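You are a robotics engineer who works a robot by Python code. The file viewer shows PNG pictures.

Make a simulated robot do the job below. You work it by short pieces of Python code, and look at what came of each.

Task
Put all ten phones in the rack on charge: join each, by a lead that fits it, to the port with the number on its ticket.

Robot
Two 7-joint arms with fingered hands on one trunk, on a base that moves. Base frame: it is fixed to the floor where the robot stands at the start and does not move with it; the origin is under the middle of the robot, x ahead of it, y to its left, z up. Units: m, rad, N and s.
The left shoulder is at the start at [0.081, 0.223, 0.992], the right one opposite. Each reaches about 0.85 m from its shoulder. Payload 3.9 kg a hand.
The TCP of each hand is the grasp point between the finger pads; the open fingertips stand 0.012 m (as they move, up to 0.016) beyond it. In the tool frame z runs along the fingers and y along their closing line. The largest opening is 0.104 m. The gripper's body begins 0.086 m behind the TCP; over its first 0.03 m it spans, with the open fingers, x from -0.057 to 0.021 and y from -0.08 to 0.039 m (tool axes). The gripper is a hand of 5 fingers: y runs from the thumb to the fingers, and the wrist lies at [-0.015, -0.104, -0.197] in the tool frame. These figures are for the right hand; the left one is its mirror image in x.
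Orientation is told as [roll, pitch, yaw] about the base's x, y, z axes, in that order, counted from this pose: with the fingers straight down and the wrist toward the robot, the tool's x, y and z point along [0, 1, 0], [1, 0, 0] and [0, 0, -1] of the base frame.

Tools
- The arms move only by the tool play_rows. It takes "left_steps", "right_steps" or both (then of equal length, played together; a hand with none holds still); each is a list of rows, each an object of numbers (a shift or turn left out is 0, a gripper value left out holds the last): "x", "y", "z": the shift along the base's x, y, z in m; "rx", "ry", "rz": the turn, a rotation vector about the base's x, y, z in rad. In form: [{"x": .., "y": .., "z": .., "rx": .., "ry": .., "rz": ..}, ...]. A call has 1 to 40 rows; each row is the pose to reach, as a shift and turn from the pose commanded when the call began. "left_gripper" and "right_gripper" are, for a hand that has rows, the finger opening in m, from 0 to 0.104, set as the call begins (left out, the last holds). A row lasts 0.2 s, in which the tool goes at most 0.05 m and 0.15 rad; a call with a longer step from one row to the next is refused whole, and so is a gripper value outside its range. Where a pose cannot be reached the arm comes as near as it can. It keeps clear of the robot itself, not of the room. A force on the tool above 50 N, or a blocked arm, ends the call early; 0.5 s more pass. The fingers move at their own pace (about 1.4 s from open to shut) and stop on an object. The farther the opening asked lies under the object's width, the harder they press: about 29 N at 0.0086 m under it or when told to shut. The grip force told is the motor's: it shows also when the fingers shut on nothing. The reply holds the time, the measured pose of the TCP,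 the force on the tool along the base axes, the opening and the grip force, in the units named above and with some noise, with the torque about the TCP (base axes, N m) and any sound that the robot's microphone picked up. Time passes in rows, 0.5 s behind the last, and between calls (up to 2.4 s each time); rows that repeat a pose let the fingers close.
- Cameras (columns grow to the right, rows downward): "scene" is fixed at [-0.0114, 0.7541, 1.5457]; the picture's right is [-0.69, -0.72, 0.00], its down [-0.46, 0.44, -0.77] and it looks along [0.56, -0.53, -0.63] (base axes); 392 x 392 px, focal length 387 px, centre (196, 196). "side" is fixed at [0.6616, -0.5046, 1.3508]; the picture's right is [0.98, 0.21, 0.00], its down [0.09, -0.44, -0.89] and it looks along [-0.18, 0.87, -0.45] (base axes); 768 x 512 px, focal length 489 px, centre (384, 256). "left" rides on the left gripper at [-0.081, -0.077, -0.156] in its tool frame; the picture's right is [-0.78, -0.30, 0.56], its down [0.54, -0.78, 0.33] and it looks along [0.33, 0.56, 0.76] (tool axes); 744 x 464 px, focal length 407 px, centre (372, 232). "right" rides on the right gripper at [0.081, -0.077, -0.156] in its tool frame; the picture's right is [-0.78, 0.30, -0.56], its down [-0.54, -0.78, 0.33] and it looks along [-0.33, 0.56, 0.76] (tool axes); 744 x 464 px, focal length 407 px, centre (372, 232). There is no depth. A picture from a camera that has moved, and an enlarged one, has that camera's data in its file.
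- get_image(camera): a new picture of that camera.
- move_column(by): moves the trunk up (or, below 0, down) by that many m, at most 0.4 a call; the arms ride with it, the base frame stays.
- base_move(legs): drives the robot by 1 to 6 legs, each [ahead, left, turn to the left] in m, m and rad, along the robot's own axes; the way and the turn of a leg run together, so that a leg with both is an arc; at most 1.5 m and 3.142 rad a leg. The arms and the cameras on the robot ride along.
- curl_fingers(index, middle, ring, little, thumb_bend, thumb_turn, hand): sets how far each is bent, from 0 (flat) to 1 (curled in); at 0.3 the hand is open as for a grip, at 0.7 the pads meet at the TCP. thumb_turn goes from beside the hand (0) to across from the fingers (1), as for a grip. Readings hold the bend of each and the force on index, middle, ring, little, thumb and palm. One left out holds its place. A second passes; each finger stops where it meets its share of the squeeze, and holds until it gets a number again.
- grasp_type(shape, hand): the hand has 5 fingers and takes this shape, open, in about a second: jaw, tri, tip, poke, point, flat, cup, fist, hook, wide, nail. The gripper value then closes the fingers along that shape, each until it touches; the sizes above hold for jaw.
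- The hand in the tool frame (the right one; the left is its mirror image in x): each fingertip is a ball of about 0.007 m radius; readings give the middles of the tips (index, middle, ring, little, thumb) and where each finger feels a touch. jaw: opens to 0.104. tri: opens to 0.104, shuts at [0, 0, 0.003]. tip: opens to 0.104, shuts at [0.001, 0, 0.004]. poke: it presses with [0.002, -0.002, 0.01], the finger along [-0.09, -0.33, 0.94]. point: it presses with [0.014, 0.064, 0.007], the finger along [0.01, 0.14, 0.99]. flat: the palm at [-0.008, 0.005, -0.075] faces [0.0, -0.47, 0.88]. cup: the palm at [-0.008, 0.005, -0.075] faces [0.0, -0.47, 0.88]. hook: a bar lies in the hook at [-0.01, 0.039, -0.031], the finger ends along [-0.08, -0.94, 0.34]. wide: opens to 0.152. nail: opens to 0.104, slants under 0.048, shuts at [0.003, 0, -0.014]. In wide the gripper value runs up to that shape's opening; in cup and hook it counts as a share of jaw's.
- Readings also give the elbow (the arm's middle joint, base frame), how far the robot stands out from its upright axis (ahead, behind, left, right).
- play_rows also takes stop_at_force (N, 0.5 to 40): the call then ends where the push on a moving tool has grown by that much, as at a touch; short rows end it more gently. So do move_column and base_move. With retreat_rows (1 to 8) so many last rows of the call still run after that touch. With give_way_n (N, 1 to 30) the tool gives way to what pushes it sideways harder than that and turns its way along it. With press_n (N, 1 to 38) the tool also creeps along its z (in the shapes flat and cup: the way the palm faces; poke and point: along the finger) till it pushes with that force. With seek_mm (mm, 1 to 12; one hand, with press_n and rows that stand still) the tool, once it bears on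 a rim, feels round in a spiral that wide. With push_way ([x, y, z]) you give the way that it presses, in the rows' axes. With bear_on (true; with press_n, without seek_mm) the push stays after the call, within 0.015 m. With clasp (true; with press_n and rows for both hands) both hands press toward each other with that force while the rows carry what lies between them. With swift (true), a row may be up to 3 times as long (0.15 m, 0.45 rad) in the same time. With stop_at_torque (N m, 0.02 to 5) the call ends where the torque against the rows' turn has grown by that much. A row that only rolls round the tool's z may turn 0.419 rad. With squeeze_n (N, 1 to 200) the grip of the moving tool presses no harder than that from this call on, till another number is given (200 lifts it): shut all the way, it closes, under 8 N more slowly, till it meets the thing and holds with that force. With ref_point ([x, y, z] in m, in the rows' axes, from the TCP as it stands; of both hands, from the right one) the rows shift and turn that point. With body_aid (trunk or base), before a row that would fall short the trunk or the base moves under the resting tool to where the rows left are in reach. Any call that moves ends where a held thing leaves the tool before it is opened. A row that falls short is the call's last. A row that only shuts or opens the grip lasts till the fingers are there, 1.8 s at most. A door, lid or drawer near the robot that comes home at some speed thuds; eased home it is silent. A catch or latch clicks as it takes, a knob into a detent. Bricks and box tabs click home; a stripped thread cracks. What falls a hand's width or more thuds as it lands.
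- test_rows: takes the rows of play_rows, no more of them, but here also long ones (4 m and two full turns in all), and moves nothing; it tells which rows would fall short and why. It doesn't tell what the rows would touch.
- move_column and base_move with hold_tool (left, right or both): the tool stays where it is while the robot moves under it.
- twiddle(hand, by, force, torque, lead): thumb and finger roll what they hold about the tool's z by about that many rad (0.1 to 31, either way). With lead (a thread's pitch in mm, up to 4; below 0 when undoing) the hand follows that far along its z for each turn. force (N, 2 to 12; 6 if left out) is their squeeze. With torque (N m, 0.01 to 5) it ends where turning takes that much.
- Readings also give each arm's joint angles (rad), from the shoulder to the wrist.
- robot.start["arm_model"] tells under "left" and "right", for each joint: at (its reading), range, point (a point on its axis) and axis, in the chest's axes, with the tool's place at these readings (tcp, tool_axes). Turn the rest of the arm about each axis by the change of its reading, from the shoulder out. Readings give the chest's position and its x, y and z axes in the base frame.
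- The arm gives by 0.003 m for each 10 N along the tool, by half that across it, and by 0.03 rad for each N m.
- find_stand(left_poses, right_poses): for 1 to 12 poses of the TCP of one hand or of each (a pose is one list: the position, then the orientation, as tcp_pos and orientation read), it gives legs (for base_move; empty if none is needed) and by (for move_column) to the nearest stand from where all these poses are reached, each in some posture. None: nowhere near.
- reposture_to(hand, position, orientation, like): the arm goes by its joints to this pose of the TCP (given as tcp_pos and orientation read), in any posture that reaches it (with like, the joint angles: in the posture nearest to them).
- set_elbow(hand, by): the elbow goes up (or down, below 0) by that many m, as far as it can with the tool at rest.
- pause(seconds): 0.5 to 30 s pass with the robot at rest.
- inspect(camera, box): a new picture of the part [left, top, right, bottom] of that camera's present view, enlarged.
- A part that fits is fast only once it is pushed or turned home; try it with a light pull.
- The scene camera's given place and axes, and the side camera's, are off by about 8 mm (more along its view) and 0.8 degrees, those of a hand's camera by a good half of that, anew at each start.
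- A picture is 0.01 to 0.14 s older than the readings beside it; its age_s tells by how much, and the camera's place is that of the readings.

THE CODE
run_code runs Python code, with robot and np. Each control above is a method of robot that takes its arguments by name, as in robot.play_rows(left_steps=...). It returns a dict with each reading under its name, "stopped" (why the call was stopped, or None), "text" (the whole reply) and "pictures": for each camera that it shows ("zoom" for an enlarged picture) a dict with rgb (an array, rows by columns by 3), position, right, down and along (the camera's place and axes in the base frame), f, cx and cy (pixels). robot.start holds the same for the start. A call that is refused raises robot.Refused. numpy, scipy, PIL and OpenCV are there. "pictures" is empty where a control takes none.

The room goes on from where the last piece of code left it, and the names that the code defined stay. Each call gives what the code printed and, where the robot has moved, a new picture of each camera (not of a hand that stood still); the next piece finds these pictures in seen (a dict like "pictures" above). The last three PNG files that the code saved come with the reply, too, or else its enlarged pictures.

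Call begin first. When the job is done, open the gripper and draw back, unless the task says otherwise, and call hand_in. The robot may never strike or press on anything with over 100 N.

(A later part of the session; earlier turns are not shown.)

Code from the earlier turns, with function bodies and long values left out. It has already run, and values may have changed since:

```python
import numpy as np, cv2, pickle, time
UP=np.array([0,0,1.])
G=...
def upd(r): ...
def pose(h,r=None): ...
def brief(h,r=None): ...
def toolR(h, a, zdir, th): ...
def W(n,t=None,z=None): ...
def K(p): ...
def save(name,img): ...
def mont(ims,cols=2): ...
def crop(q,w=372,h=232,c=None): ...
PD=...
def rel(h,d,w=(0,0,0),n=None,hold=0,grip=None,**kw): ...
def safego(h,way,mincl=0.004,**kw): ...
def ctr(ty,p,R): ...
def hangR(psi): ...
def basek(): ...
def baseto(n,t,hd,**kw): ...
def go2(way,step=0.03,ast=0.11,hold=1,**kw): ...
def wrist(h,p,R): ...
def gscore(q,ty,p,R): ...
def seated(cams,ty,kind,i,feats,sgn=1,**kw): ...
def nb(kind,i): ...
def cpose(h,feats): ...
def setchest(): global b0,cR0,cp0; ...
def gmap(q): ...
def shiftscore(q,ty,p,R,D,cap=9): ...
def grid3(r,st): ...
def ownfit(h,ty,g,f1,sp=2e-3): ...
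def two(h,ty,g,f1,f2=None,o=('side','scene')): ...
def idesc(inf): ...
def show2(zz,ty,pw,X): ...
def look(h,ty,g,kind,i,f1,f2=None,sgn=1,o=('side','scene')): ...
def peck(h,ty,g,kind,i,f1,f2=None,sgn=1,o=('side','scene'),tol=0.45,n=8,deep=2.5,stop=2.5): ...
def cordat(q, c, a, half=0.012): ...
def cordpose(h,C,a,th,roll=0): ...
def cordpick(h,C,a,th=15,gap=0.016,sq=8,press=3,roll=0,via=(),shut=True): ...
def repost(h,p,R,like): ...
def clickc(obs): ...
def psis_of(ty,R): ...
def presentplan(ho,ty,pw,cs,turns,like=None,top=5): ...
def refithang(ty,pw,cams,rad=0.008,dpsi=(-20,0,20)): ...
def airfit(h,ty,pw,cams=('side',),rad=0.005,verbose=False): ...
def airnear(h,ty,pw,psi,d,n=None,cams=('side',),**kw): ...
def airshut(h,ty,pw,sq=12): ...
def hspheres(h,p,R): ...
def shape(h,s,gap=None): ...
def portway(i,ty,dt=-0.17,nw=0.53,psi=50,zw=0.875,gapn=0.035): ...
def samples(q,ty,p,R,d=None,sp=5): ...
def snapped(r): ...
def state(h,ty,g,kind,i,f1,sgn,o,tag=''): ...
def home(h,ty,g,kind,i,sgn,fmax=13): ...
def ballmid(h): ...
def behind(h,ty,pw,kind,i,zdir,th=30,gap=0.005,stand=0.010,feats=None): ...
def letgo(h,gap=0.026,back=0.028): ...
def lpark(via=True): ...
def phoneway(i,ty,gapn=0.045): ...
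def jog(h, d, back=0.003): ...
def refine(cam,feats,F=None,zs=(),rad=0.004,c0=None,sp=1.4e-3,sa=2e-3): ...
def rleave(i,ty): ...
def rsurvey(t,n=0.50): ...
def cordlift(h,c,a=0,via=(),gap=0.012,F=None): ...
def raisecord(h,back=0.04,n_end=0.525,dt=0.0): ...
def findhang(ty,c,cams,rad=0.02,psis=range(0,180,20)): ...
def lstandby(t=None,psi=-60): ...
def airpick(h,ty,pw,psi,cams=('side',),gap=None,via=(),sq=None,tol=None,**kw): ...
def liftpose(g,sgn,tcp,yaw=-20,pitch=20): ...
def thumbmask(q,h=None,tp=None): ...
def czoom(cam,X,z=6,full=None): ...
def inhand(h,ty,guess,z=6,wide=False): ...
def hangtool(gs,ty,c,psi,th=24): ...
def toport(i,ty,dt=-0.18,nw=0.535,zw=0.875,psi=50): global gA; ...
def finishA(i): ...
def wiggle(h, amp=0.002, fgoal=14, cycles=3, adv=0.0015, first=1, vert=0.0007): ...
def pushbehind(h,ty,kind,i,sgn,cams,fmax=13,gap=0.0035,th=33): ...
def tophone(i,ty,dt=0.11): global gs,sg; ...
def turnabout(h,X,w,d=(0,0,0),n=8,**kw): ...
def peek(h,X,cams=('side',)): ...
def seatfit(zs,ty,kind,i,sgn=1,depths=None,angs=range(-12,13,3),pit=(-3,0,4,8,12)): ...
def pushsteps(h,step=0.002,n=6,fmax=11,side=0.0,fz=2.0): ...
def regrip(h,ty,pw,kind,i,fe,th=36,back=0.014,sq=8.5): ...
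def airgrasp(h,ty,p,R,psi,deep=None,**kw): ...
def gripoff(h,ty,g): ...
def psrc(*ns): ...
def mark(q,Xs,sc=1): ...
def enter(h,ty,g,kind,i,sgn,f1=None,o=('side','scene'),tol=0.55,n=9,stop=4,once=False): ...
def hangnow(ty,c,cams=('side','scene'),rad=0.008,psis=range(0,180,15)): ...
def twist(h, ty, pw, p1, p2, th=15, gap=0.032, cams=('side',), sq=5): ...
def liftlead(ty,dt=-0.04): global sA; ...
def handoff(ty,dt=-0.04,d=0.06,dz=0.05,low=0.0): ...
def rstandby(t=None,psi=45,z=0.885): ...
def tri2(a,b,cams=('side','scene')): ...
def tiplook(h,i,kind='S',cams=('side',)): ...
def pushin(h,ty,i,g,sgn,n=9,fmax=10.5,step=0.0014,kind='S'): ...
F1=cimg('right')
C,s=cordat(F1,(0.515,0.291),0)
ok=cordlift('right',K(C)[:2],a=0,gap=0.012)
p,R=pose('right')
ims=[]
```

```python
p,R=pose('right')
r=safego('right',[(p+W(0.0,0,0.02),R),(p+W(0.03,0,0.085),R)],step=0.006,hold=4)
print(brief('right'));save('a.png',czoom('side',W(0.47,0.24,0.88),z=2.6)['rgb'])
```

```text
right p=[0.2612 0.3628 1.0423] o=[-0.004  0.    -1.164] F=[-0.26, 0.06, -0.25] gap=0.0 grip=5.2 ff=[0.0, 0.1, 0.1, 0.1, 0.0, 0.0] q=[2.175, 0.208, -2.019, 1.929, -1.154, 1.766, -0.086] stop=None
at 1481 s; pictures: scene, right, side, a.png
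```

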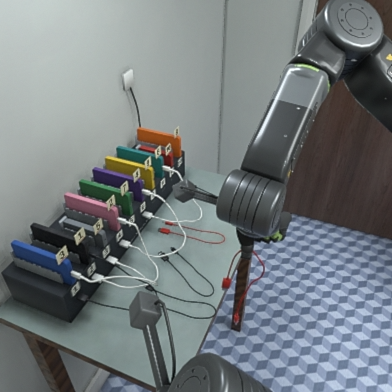

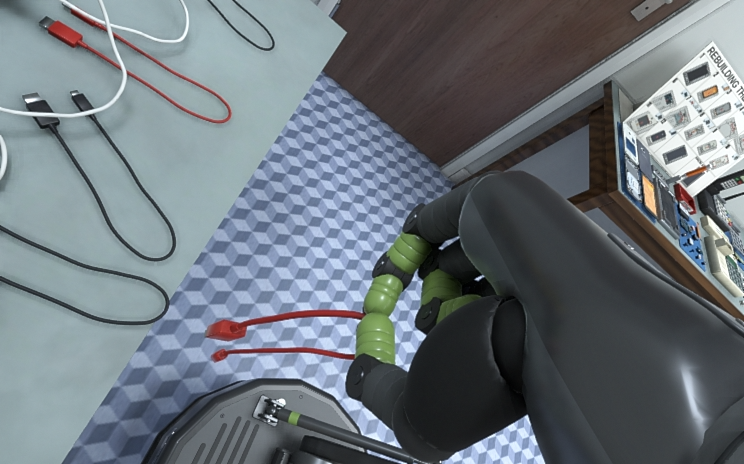

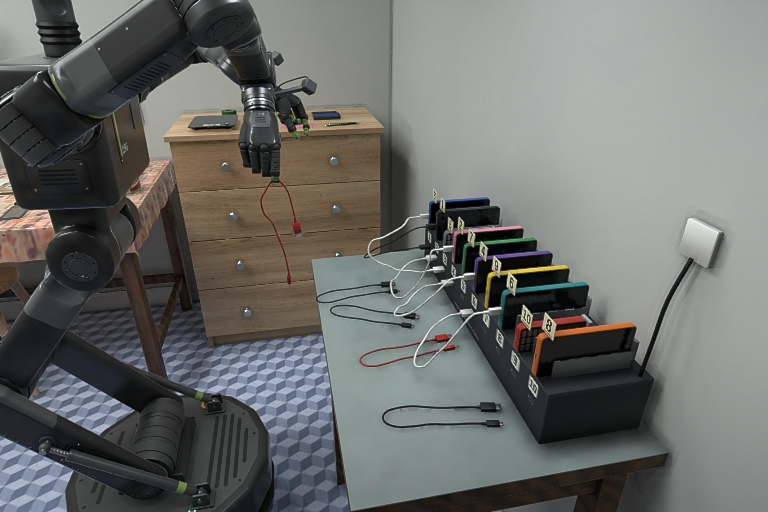

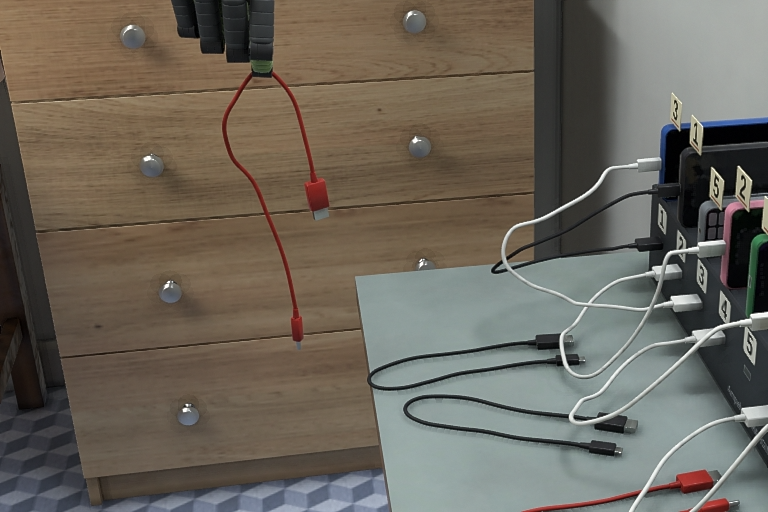

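```python
bt=basek()[1]
r=safego('right',[(W(0.48,bt-0.04,1.04),toolR('right',hangR(60),-UP,0))],step=0.012,ast=0.04,hold=1)
baseto(0.075,-0.05,0)
r=lstandby();print(brief('left'))
bt=basek()[1]
r=safego('right',[(W(0.525,bt-0.02,1.01),toolR('right',hangR(75),-UP,0))],step=0.012,ast=0.04,hold=2);print(brief('right'))
upd(robot.pause(seconds=2))
pw,inf=findhang('A',pose('right')[0]+hangR(75)*0.035-UP*0.10,['side','right']);print(psis_of('A',pw[1]))
```

```text
base [ 0.074 -0.048  0.432] None []
left p=[0.3754 0.3693 0.9703] o=[ 0.907  0.    -2.211] F=[-0.1, 0.1, 0.5] gap=0.0306 grip=0.1 ff=[0.0, 0.0, 0.1, 0.0, 0.0, 0.1] q=[1.67, 1.164, -1.948, 1.613, -0.438, 1.255, 0.255] stop=None
right p=[0.5105 0.1467 1.0124] o=[ 0.    -0.004  0.146] F=[-0.02, 0.43, -0.2] gap=0.0 grip=4.5 ff=[0.0, 0.1, 0.1, 0.1, 0.0, 0.1] q=[2.059, 0.251, -2.014, 1.941, -1.887, 1.346, -1.143] stop=None
centre [ 0.5296 -0.0321  0.9087] axis [-0.01  0.06 -1.  ] psi 92 inl 0.70 score 13.6 [[-0.4, 0.0], [1.6, -7.3]] from guess [-0.006  0.001 -0.004]
[np.float64(1.7836159761327934)]
at 1501 s; pictures: scene, right, left, side, a.png
```

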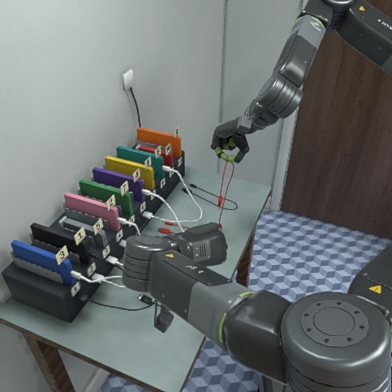

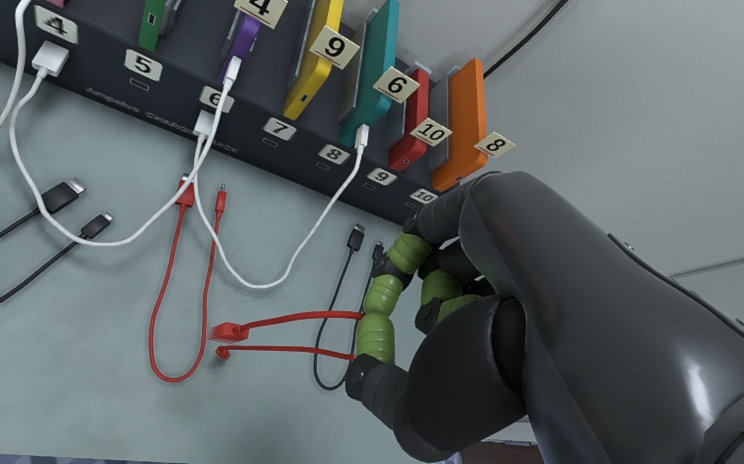

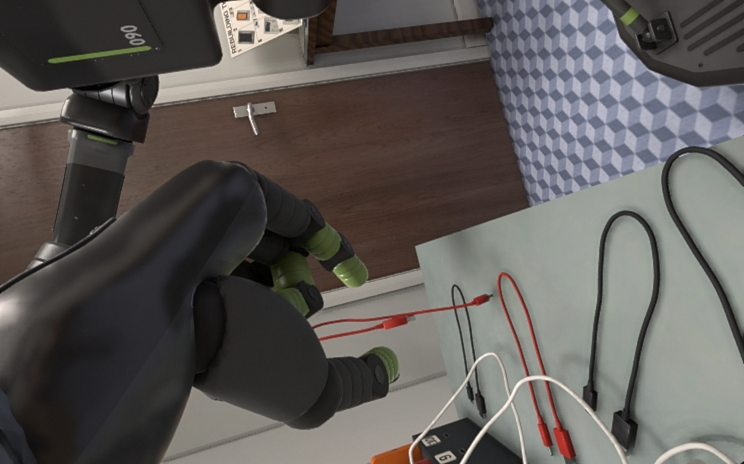

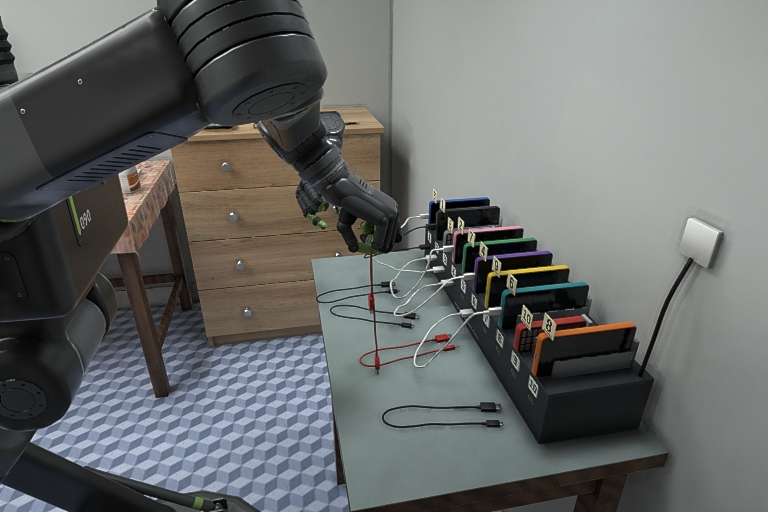

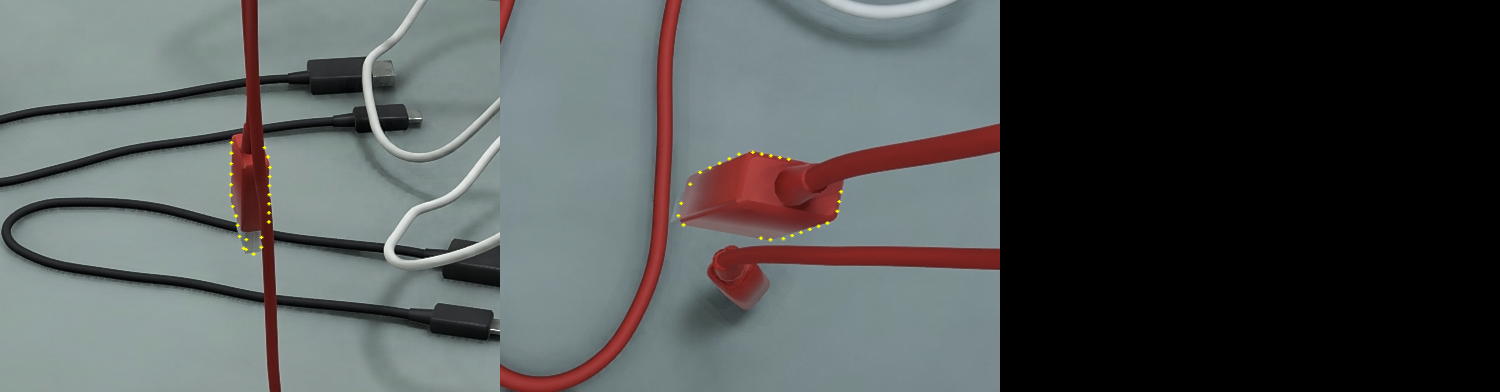

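```python
c=ctr('A',*pw)
out=presentplan('right','A',pw,[W(0.545,-0.04,0.925)],range(-100,121,10),top=10)
```

```text
c [ 0.55 -0.04  0.92] turn 30 psi 32 marg 0.62 0.46 0.33 pair 0.015 clear 0.139
c [ 0.55 -0.04  0.92] turn 20 psi 22 marg 0.60 0.44 0.30 pair 0.015 clear 0.139
c [ 0.55 -0.04  0.92] turn -40 psi -38 marg 0.33 0.68 0.41 pair 0.015 clear 0.139
c [ 0.55 -0.04  0.92] turn -50 psi -48 marg 0.27 0.80 0.56 pair 0.015 clear 0.139
c [ 0.55 -0.04  0.92] turn 10 psi 12 marg 0.60 0.41 0.20 pair 0.015 clear 0.139
c [ 0.55 -0.04  0.92] turn -30 psi -28 marg 0.38 0.37 0.28 pair 0.015 clear 0.139
c [ 0.55 -0.04  0.92] turn 40 psi 42 marg 0.65 0.30 0.20 pair 0.015 clear 0.139
c [ 0.55 -0.04  0.92] turn -60 psi -58 marg 0.22 0.94 0.73 pair 0.015 clear 0.139
c [ 0.55 -0.04  0.92] turn -20 psi -18 marg 0.43 0.50 0.19 pair 0.015 clear 0.139
c [ 0.55 -0.04  0.92] turn 0 psi 2 marg 0.55 0.41 0.15 pair 0.015 clear 0.139
at 1501 s; pictures: none, as the robot has not moved
```

```python
out=presentplan('right','A',pw,[W(0.55,-0.04,0.92)],[-45],top=1);_,Hp,psi,P2,_t=out[0]
r=safego('right',[Hp],step=0.01,ast=0.04,hold=2);print(brief('right'))
upd(robot.pause(seconds=2))
G.im=[];pw=hangnow('A',ctr('A',*P2),cams=('side','right','left'),rad=0.008);save('a.png',mont(G.im,4))
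```

```text
c [ 0.55 -0.04  0.92] turn -45 psi -43 marg 0.30 0.77 0.50 pair 0.015 clear 0.134
right p=[0.5054 0.1471 1.0204] o=[-0.002 -0.001 -0.64 ] F=[-0.17, -0.15, -0.4] gap=0.0 grip=4.6 ff=[0.1, 0.1, 0.0, 0.1, 0.0, 0.0] q=[2.019, 0.04, -1.972, 1.627, -1.527, 1.719, -0.625] stop=None
centre [ 0.5506 -0.0417  0.9186] axis [ 0.07  0.09 -0.99] psi 49 inl 0.83 [[0.0, -0.5], [3.6, -1.5], [4.8, -2.3]] -41.0
at 1507 s; pictures: scene, right, side, a.png
```

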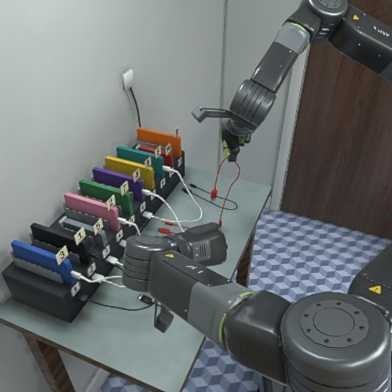

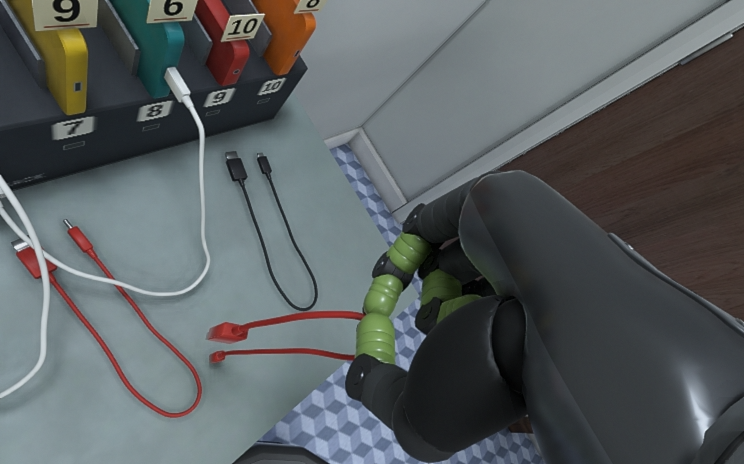

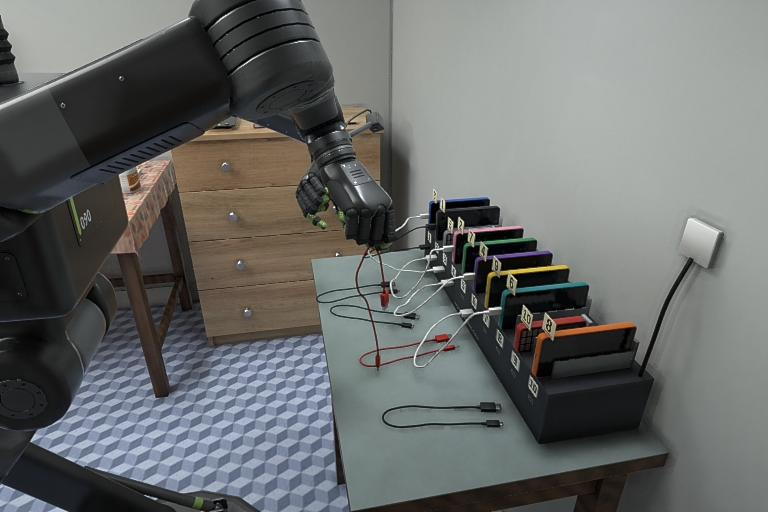

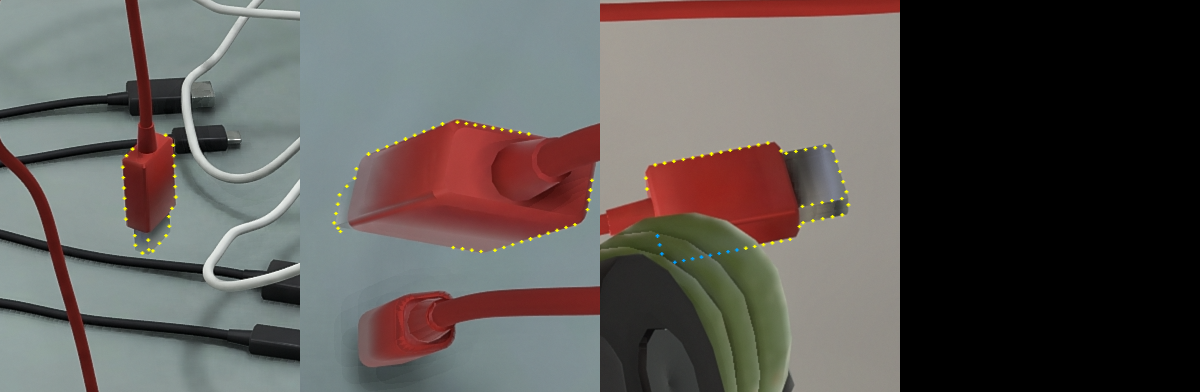

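```python
gA=airpick('left','A',pw,psis_of('A',pw[1])[0],th=37,back=0.0145)
print(gripoff('left','A',gA) if gA is not None else None)
```

```text
centre [ 0.5509 -0.0414  0.9178] axis [ 0.06  0.08 -0.99] psi 47 inl 0.98 md 0.0 D [-0.1  0.3  0.5] to go [38.7 -1.6 -1.2] turn 2.3
  centre [ 0.5504 -0.042   0.918 ] axis [ 0.06  0.1  -0.99] psi 46 inl 0.71 md -0.3 D [0.4 0.2 0.5] to go [13.7 -1.4 -0.4] turn 1.2
  centre [ 0.5508 -0.0422  0.9171] axis [ 0.05  0.12 -0.99] psi 46 inl 0.61 md -0.5 D [0.1 0.5 1.1] to go [ 0.3  1.  -0.5] turn 1.2
gap 0.0079 [5.6, 5.7] [[-0.0014, 0.0068, 0.0043], None, None, None, [0.0004, -0.0093, 0.003]]
gap 0.0073 [12.7, 0.1, 0.0, 0.0, 12.7, 0.0] [[-0.0012, 0.0099, 0.0051], [-0.0012, -0.0149, 0.0032]] [[-0.0012, 0.0063, 0.0039], None, None, None, [-0.0006, -0.0099, 0.0028]]
c(tool) [-2.3 -1.1  4.1] axis [-0.8  -0.03  0.6 ] y [ 0.013 -0.999 -0.033] inl 0.78
pinch 14.2 mm behind the front, plug -0.9 mm outward, theta 37, yaw -2
at 1517 s; pictures: scene, left, side, a.png
```

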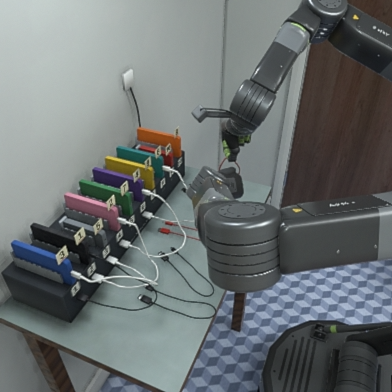

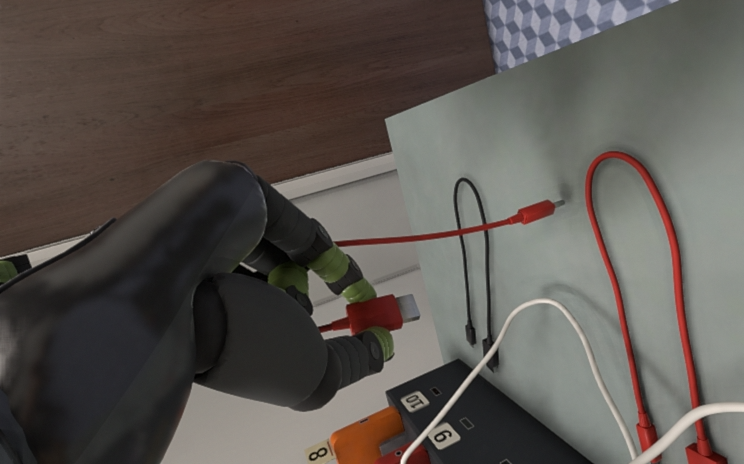

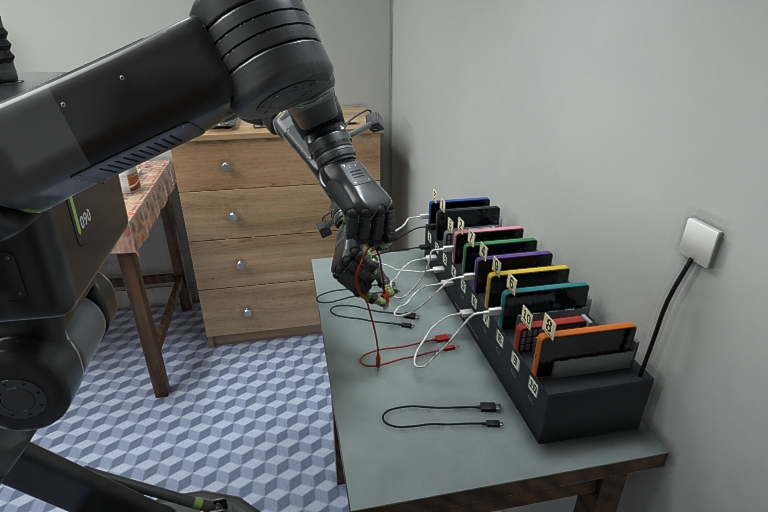

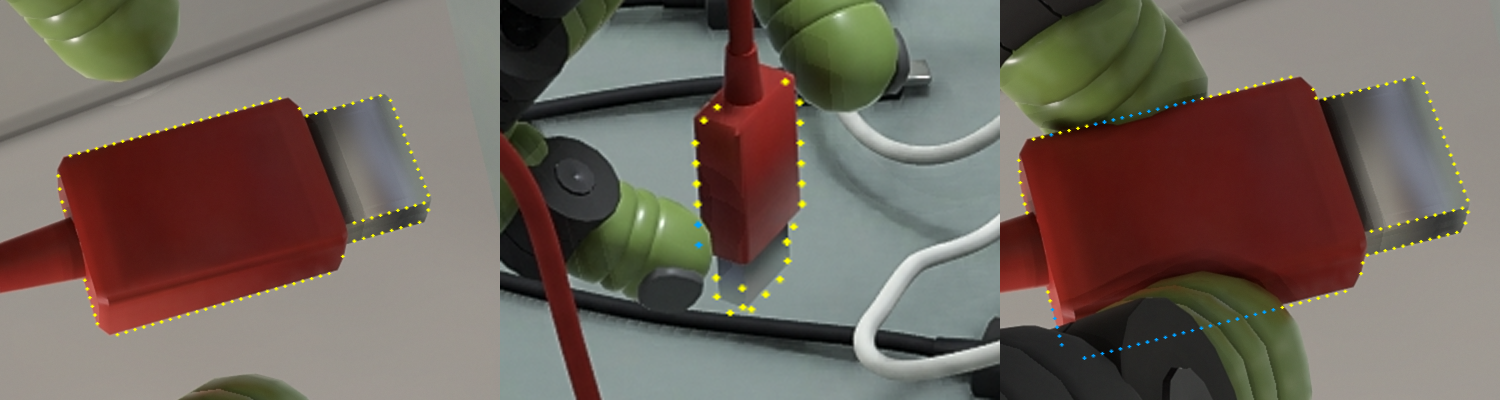

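```python
psrc('parts');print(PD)
pw=handoff('B',d=0.055,dz=0.05,low=0.02)
```

```text
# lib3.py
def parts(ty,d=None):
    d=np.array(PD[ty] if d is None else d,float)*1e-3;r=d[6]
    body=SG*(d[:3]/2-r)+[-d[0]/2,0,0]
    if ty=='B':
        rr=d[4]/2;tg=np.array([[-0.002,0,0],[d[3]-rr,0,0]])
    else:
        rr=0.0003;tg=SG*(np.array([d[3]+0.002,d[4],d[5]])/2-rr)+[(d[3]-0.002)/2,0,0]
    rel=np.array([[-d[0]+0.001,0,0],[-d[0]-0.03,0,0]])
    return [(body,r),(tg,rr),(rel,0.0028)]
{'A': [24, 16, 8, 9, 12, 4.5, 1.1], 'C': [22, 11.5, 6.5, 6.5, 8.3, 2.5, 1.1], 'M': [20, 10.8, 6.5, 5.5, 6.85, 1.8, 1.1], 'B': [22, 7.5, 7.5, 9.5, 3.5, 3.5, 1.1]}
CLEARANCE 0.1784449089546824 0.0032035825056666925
at 1518 s; pictures: scene, right, left, side
```

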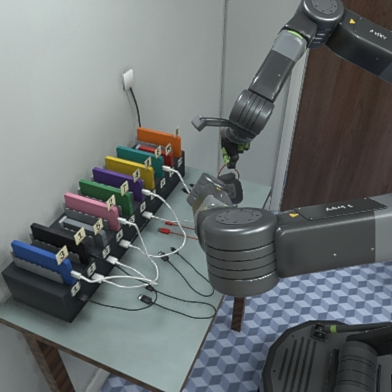

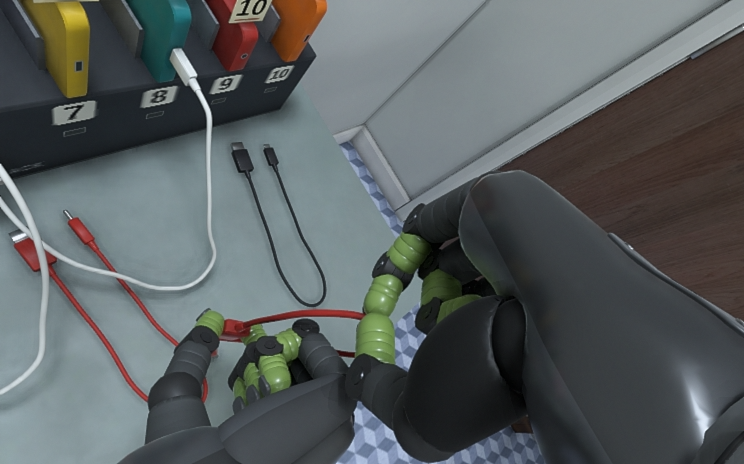

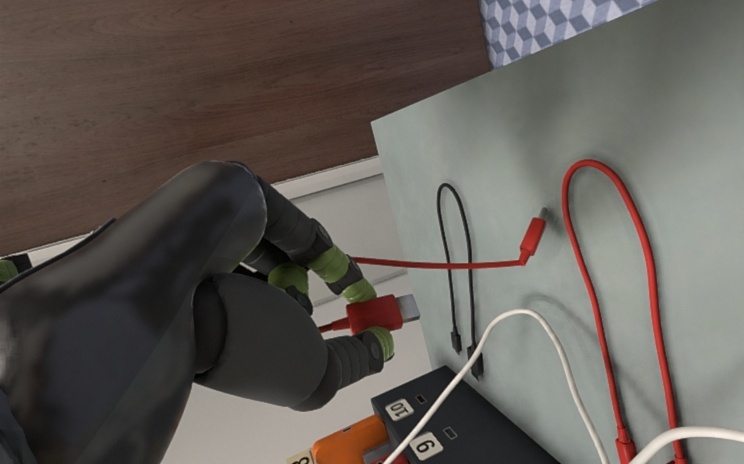

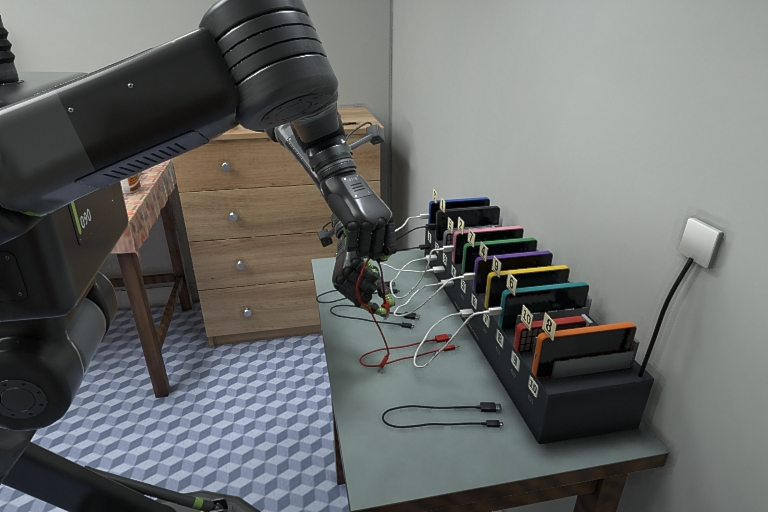

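```python
lib='''
def handoff(ty,dt=-0.04,d=0.06,dz=0.035,low=0.0,a=-75):
    bt=basek()[1];uu=hangR(a)
    if low:
        pl,Rl=pose('left');pr,Rr=pose('right');go2([((pl-UP*low,Rl),(pr-UP*low,Rr))],step=0.012)
    p,R=pose('right')
    r=safego('right',[(p+uu*d-UP*dz,R)],step=0.012,hold=1)
    if r is None:return None
    r=rel('right',[0,0,0],n=1,hold=5,grip=0.03)
    r=safego('right',[(p+hangR(-90)*0.08+UP*0.02,R),(W(0.49,bt-0.18,1.0),R)],hold=0)
    if r is None or rstandby() is None:return None
    shape('right','tip',0.028)
    return liftlead(ty,dt)
'''
open('/workdir/runs/start0/lib37.py','w').write(lib);exec(lib)
pw=handoff('B',d=0.06,dz=0.03)
```

```text
left p=[0.566  0.1513 1.2152] o=[-0.993 -0.01   1.666] F=[-0.04, 0.12, 0.0] gap=0.0073 grip=11.8 ff=[12.5, 0.0, 0.0, 0.0, 12.5, 0.0] q=[2.318, -0.021, -1.923, 1.745, -1.888, 1.677, 0.117] stop=None
centre [ 0.5533 -0.0427  0.8952] axis [-0.01 -0.01 -1.  ] psi 22 inl 0.94 score 14.5 [[0.1, -0.0], [0.1, 0.0]] from guess [-0.004 -0.003  0.005]
at 1547 s; pictures: scene, right, left, side, a.png
```

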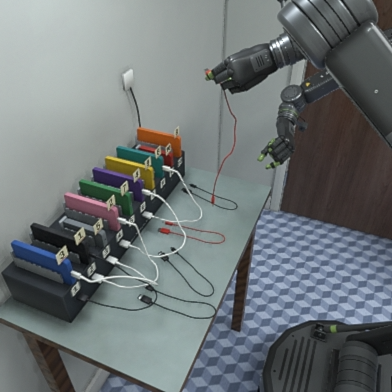

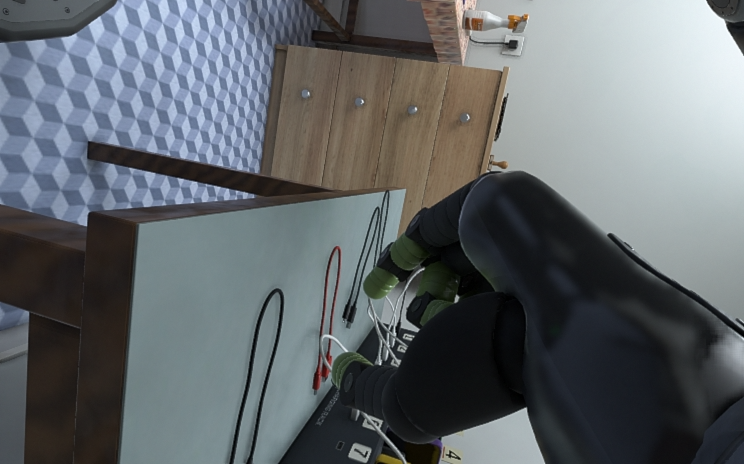

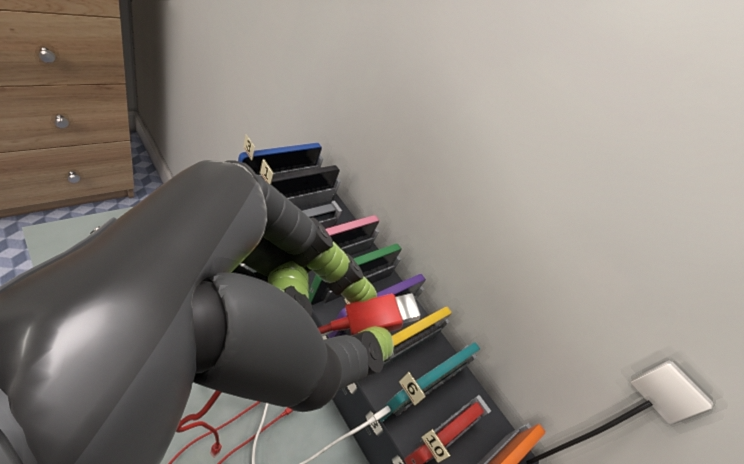

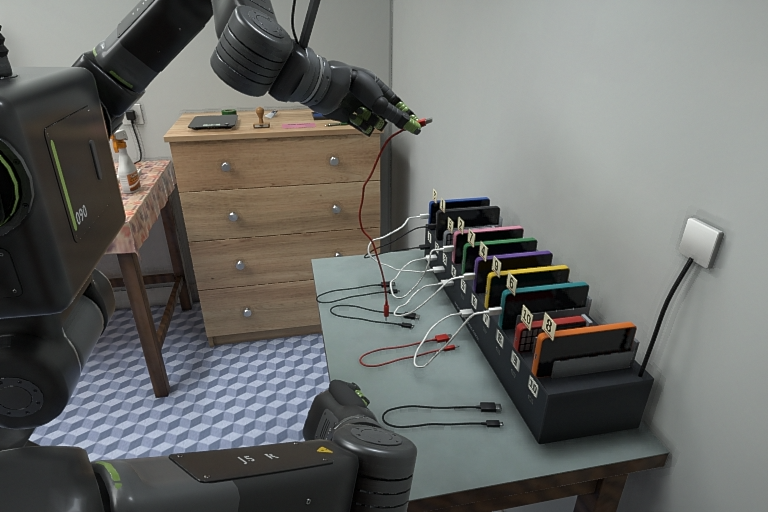

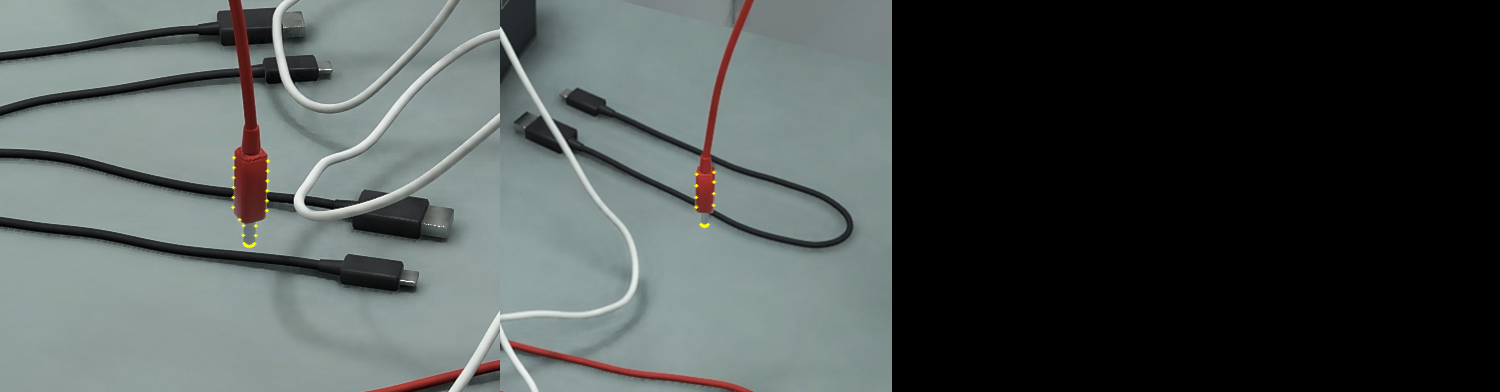

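```python
pg,Rg,u=airgrasp('right','B',*pw,30,th=40,back=0.012)
r=safego('right',[(pg-u*0.10+UP*0.01,Rg),(pg-u*0.035,Rg)],hold=2,grip=0.028);print(brief('right'))
G.im=[];pw=hangnow('B',ctr('B',*pw),cams=('side','scene','right'),rad=0.005,psis=range(-10,80,10));save('a.png',mont(G.im,4))
```

```text
right p=[0.5033 0.1476 0.899 ] o=[-0.859 -0.003  2.499] F=[0.16, 0.3, 0.23] gap=0.0303 grip=0.1 ff=[0.0, 0.0, 0.0, 0.1, 0.0, 0.1] q=[1.623, 0.686, -2.157, 1.915, -0.515, 0.026, 0.794] stop=None
centre [ 0.5554 -0.0412  0.8955] axis [-0.  0. -1.] psi 16 inl 0.94 [[-0.2, -0.1], [-0.1, 0.1], [-1.9, 7.6]]
at 1550 s; pictures: scene, right, side, a.png
```

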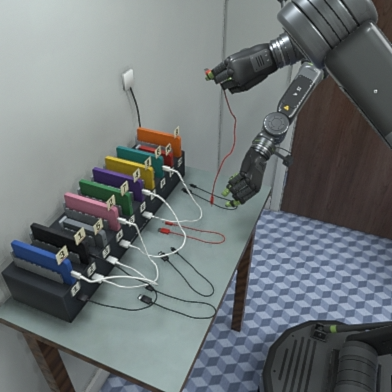

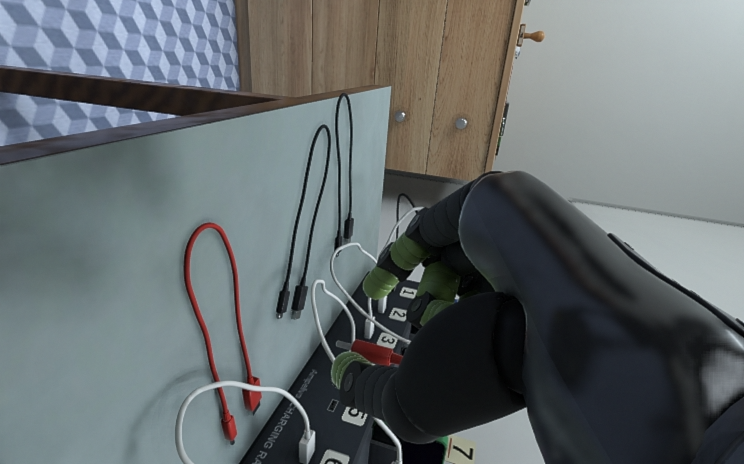

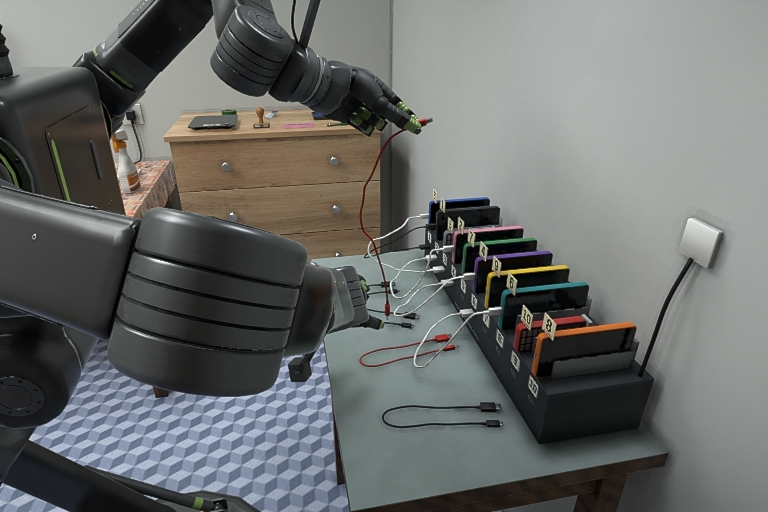

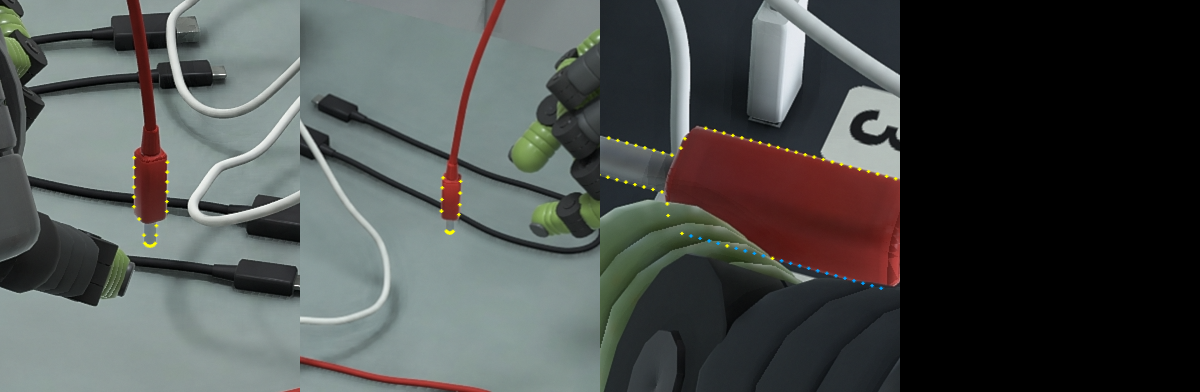

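```python
gs=airpick('right','B',pw,20,cams=('scene','side'),th=39,back=0.012,tol=0.7)
print(gripoff('right','B',gs) if gs is not None else None);print(brief('right'))
```

```text
centre [ 0.5555 -0.0413  0.8942] axis [-0.02 -0.02 -1.  ] psi 18 inl 0.93 md 0.0 D [0.4 0.2 0.5] to go [39.6 -1.  -1.3] turn 1.7
  centre [ 0.5558 -0.0409  0.8948] axis [-0.03 -0.02 -1.  ] psi 13 inl 0.89 md -0.4 D [0.2 0.2 0.5] to go [11.2 -0.8 -0.4] turn 0.4
  centre [ 0.5574 -0.0427  0.8951] axis [-0.04 -0.03 -1.  ] psi 11 inl 0.85 md -2.2 D [-0.6  0.  -0.2] to go [ 1.6 -0.2 -1.6] turn 0.6
  centre [ 0.5592 -0.0405  0.897 ] axis [-0.04 -0.04 -1.  ] psi 13 inl 0.88 md -1.2 D [-0.3 -0.4 -0.9] to go [ 3.5 -0.4 -0.8] turn 1.2
  centre [ 0.5609 -0.0422  0.8981] axis [-0.05 -0.02 -1.  ] psi 14 inl 0.93 md -2.5 D [-0.5 -0.3 -0.7] to go [ 1.5 -1.3 -1.3] turn 1.0
gap 0.0 [0.0, 0.0] None
gap 0.0 [0.0, 0.1, 0.0, 0.0, 0.0, 0.0] [[0.0016, 0.001, 0.0033], [-0.0007, -0.0062, 0.0032]] None
None
right p=[0.5271 0.1812 0.9   ] o=[-0.855  0.008  2.323] F=[0.13, -0.19, -0.01] gap=0.0 grip=8.8 ff=[0.0, 0.1, 0.0, 0.0, 0.0, 0.0] q=[1.691, 0.532, -2.232, 1.862, -0.333, -0.182, 0.822] stop=None
at 1562 s; pictures: scene, right, side, a.png
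```

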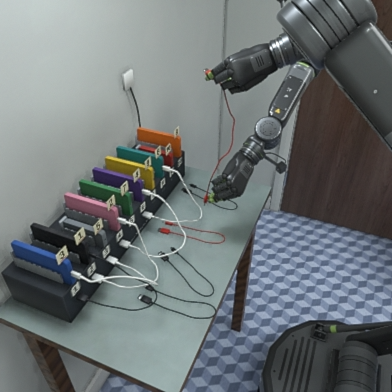

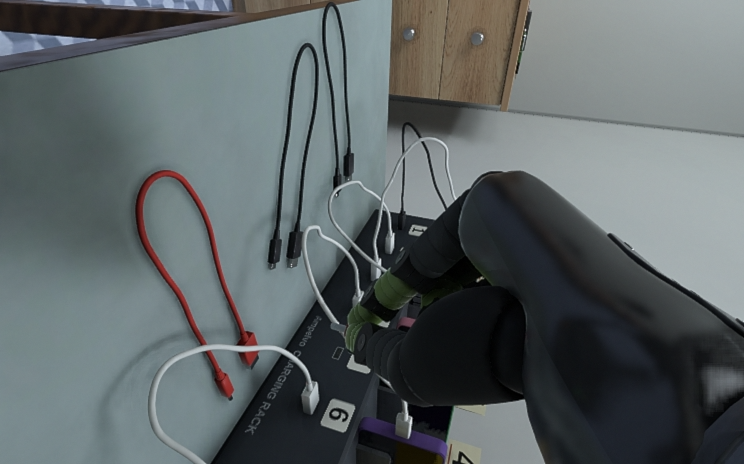

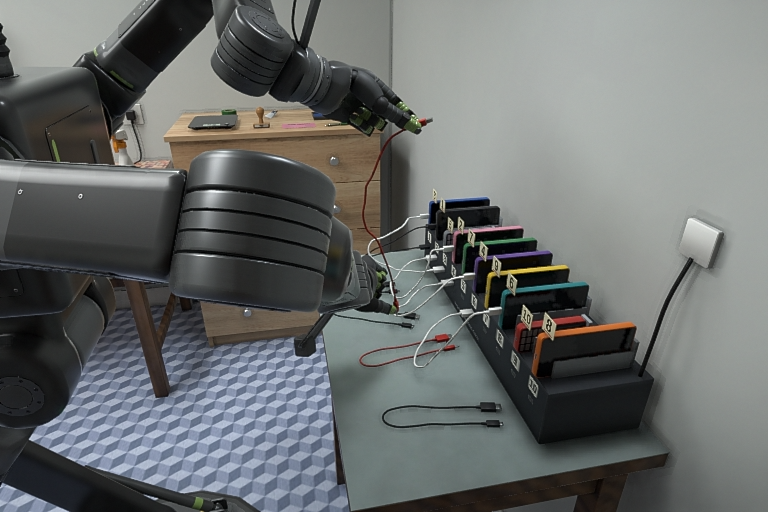

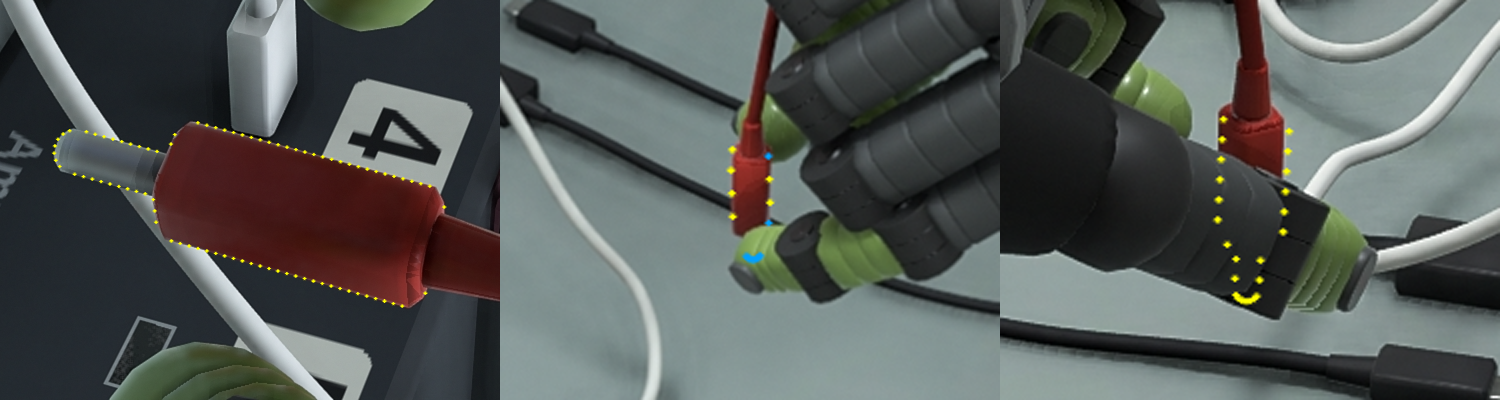

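```python
r=rel('right',[0,0,0],n=1,hold=6,grip=0.028);print(r['right_fingertips'],[ (k,v) for k,v in r.items() if 'right' in k and 'bend' in k])
c=ctr('B',*pw)
ims=[cv2.resize(crop(czoom('scene',c+UP*0.03,z=6),250,250),(500,500),interpolation=cv2.INTER_CUBIC),crop(czoom('side',c+UP*0.03,z=5),500,500)]
r=rel('right',-hangR(20)*0.045,n=6,hold=5)
ims+=[cv2.resize(crop(czoom('scene',c+UP*0.03,z=6),250,250),(500,500),interpolation=cv2.INTER_CUBIC),crop(czoom('side',c+UP*0.03,z=5),500,500)]
save('a.png',mont(ims,2))
```

```text
[[-0.0002, 0.0206, 0.0036], [-0.0082, -0.004, -0.0471], [-0.0249, -0.0072, -0.0564], [-0.0362, -0.0075, -0.0624], [-0.0005, -0.0222, 0.0032]] [('right_bend', [0.59, 0.93, 0.95, 0.96, 0.59, 1.0])]
at 1571 s; pictures: scene, right, side, a.png
```

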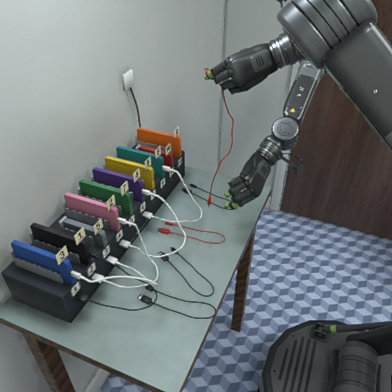

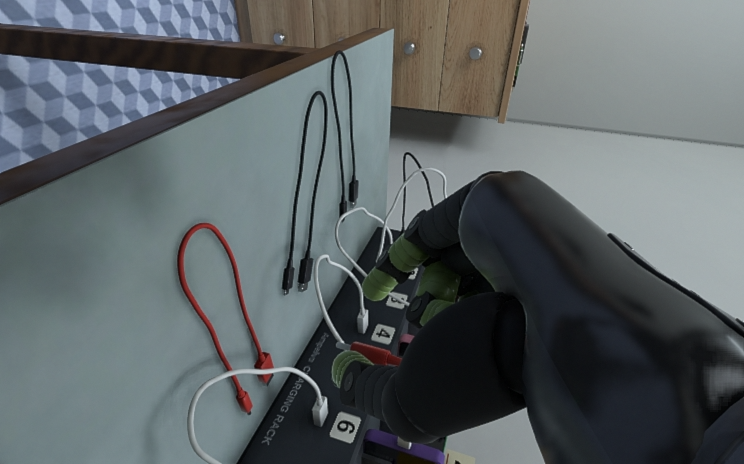

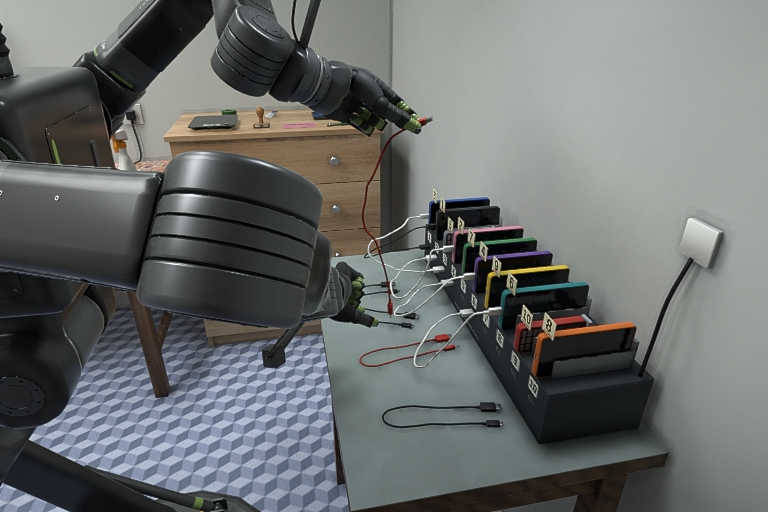

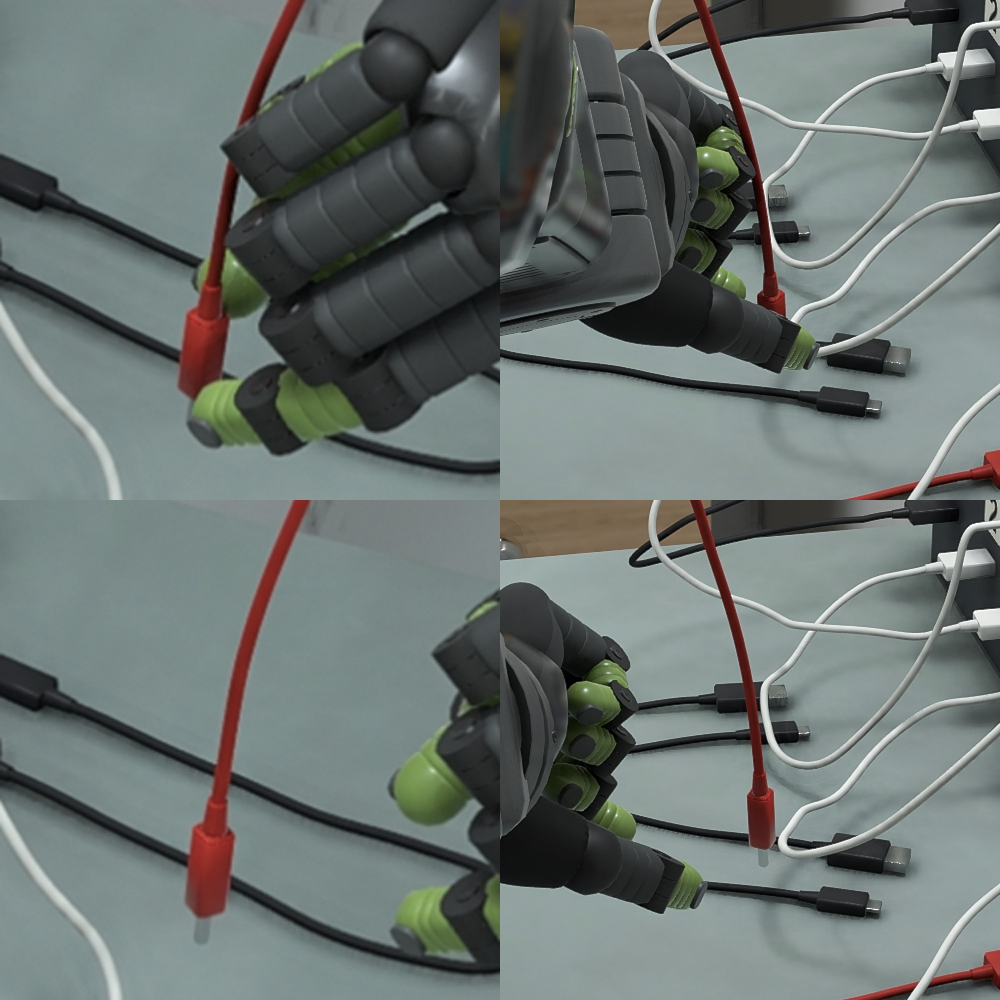

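```python
G.im=[];c=ctr('B',*pw)+W(0.007,0,0)
for k in range(3):
    pw=hangnow('B',c,cams=('side','scene'),rad=0.006,psis=range(-10,80,15));c=ctr('B',*pw);upd(robot.pause(seconds=2))
gA=inhand('left','A',gA)[0];print(gripoff('left','A',gA))
save('a.png',mont(G.im,6))
```

```text
centre [ 0.5613 -0.0364  0.8944] axis [ 0.05  0.04 -1.  ] psi 56 inl 0.95 [[-0.0, 0.0], [-0.0, 0.0]] 
centre [ 0.5584 -0.0409  0.8944] axis [ 0.05  0.04 -1.  ] psi 48 inl 0.82 [[-0.1, 0.0], [-0.0, 0.0]] 
centre [ 0.5584 -0.0409  0.8944] axis [ 0.05  0.04 -1.  ] psi 50 inl 0.92 [[-0.1, 0.0], [-0.0, 0.0]] 
pinch 15.8 mm behind the front, plug -1.3 mm outward, theta 32, yaw -1
at 1577 s; pictures: scene, side, a.png
```

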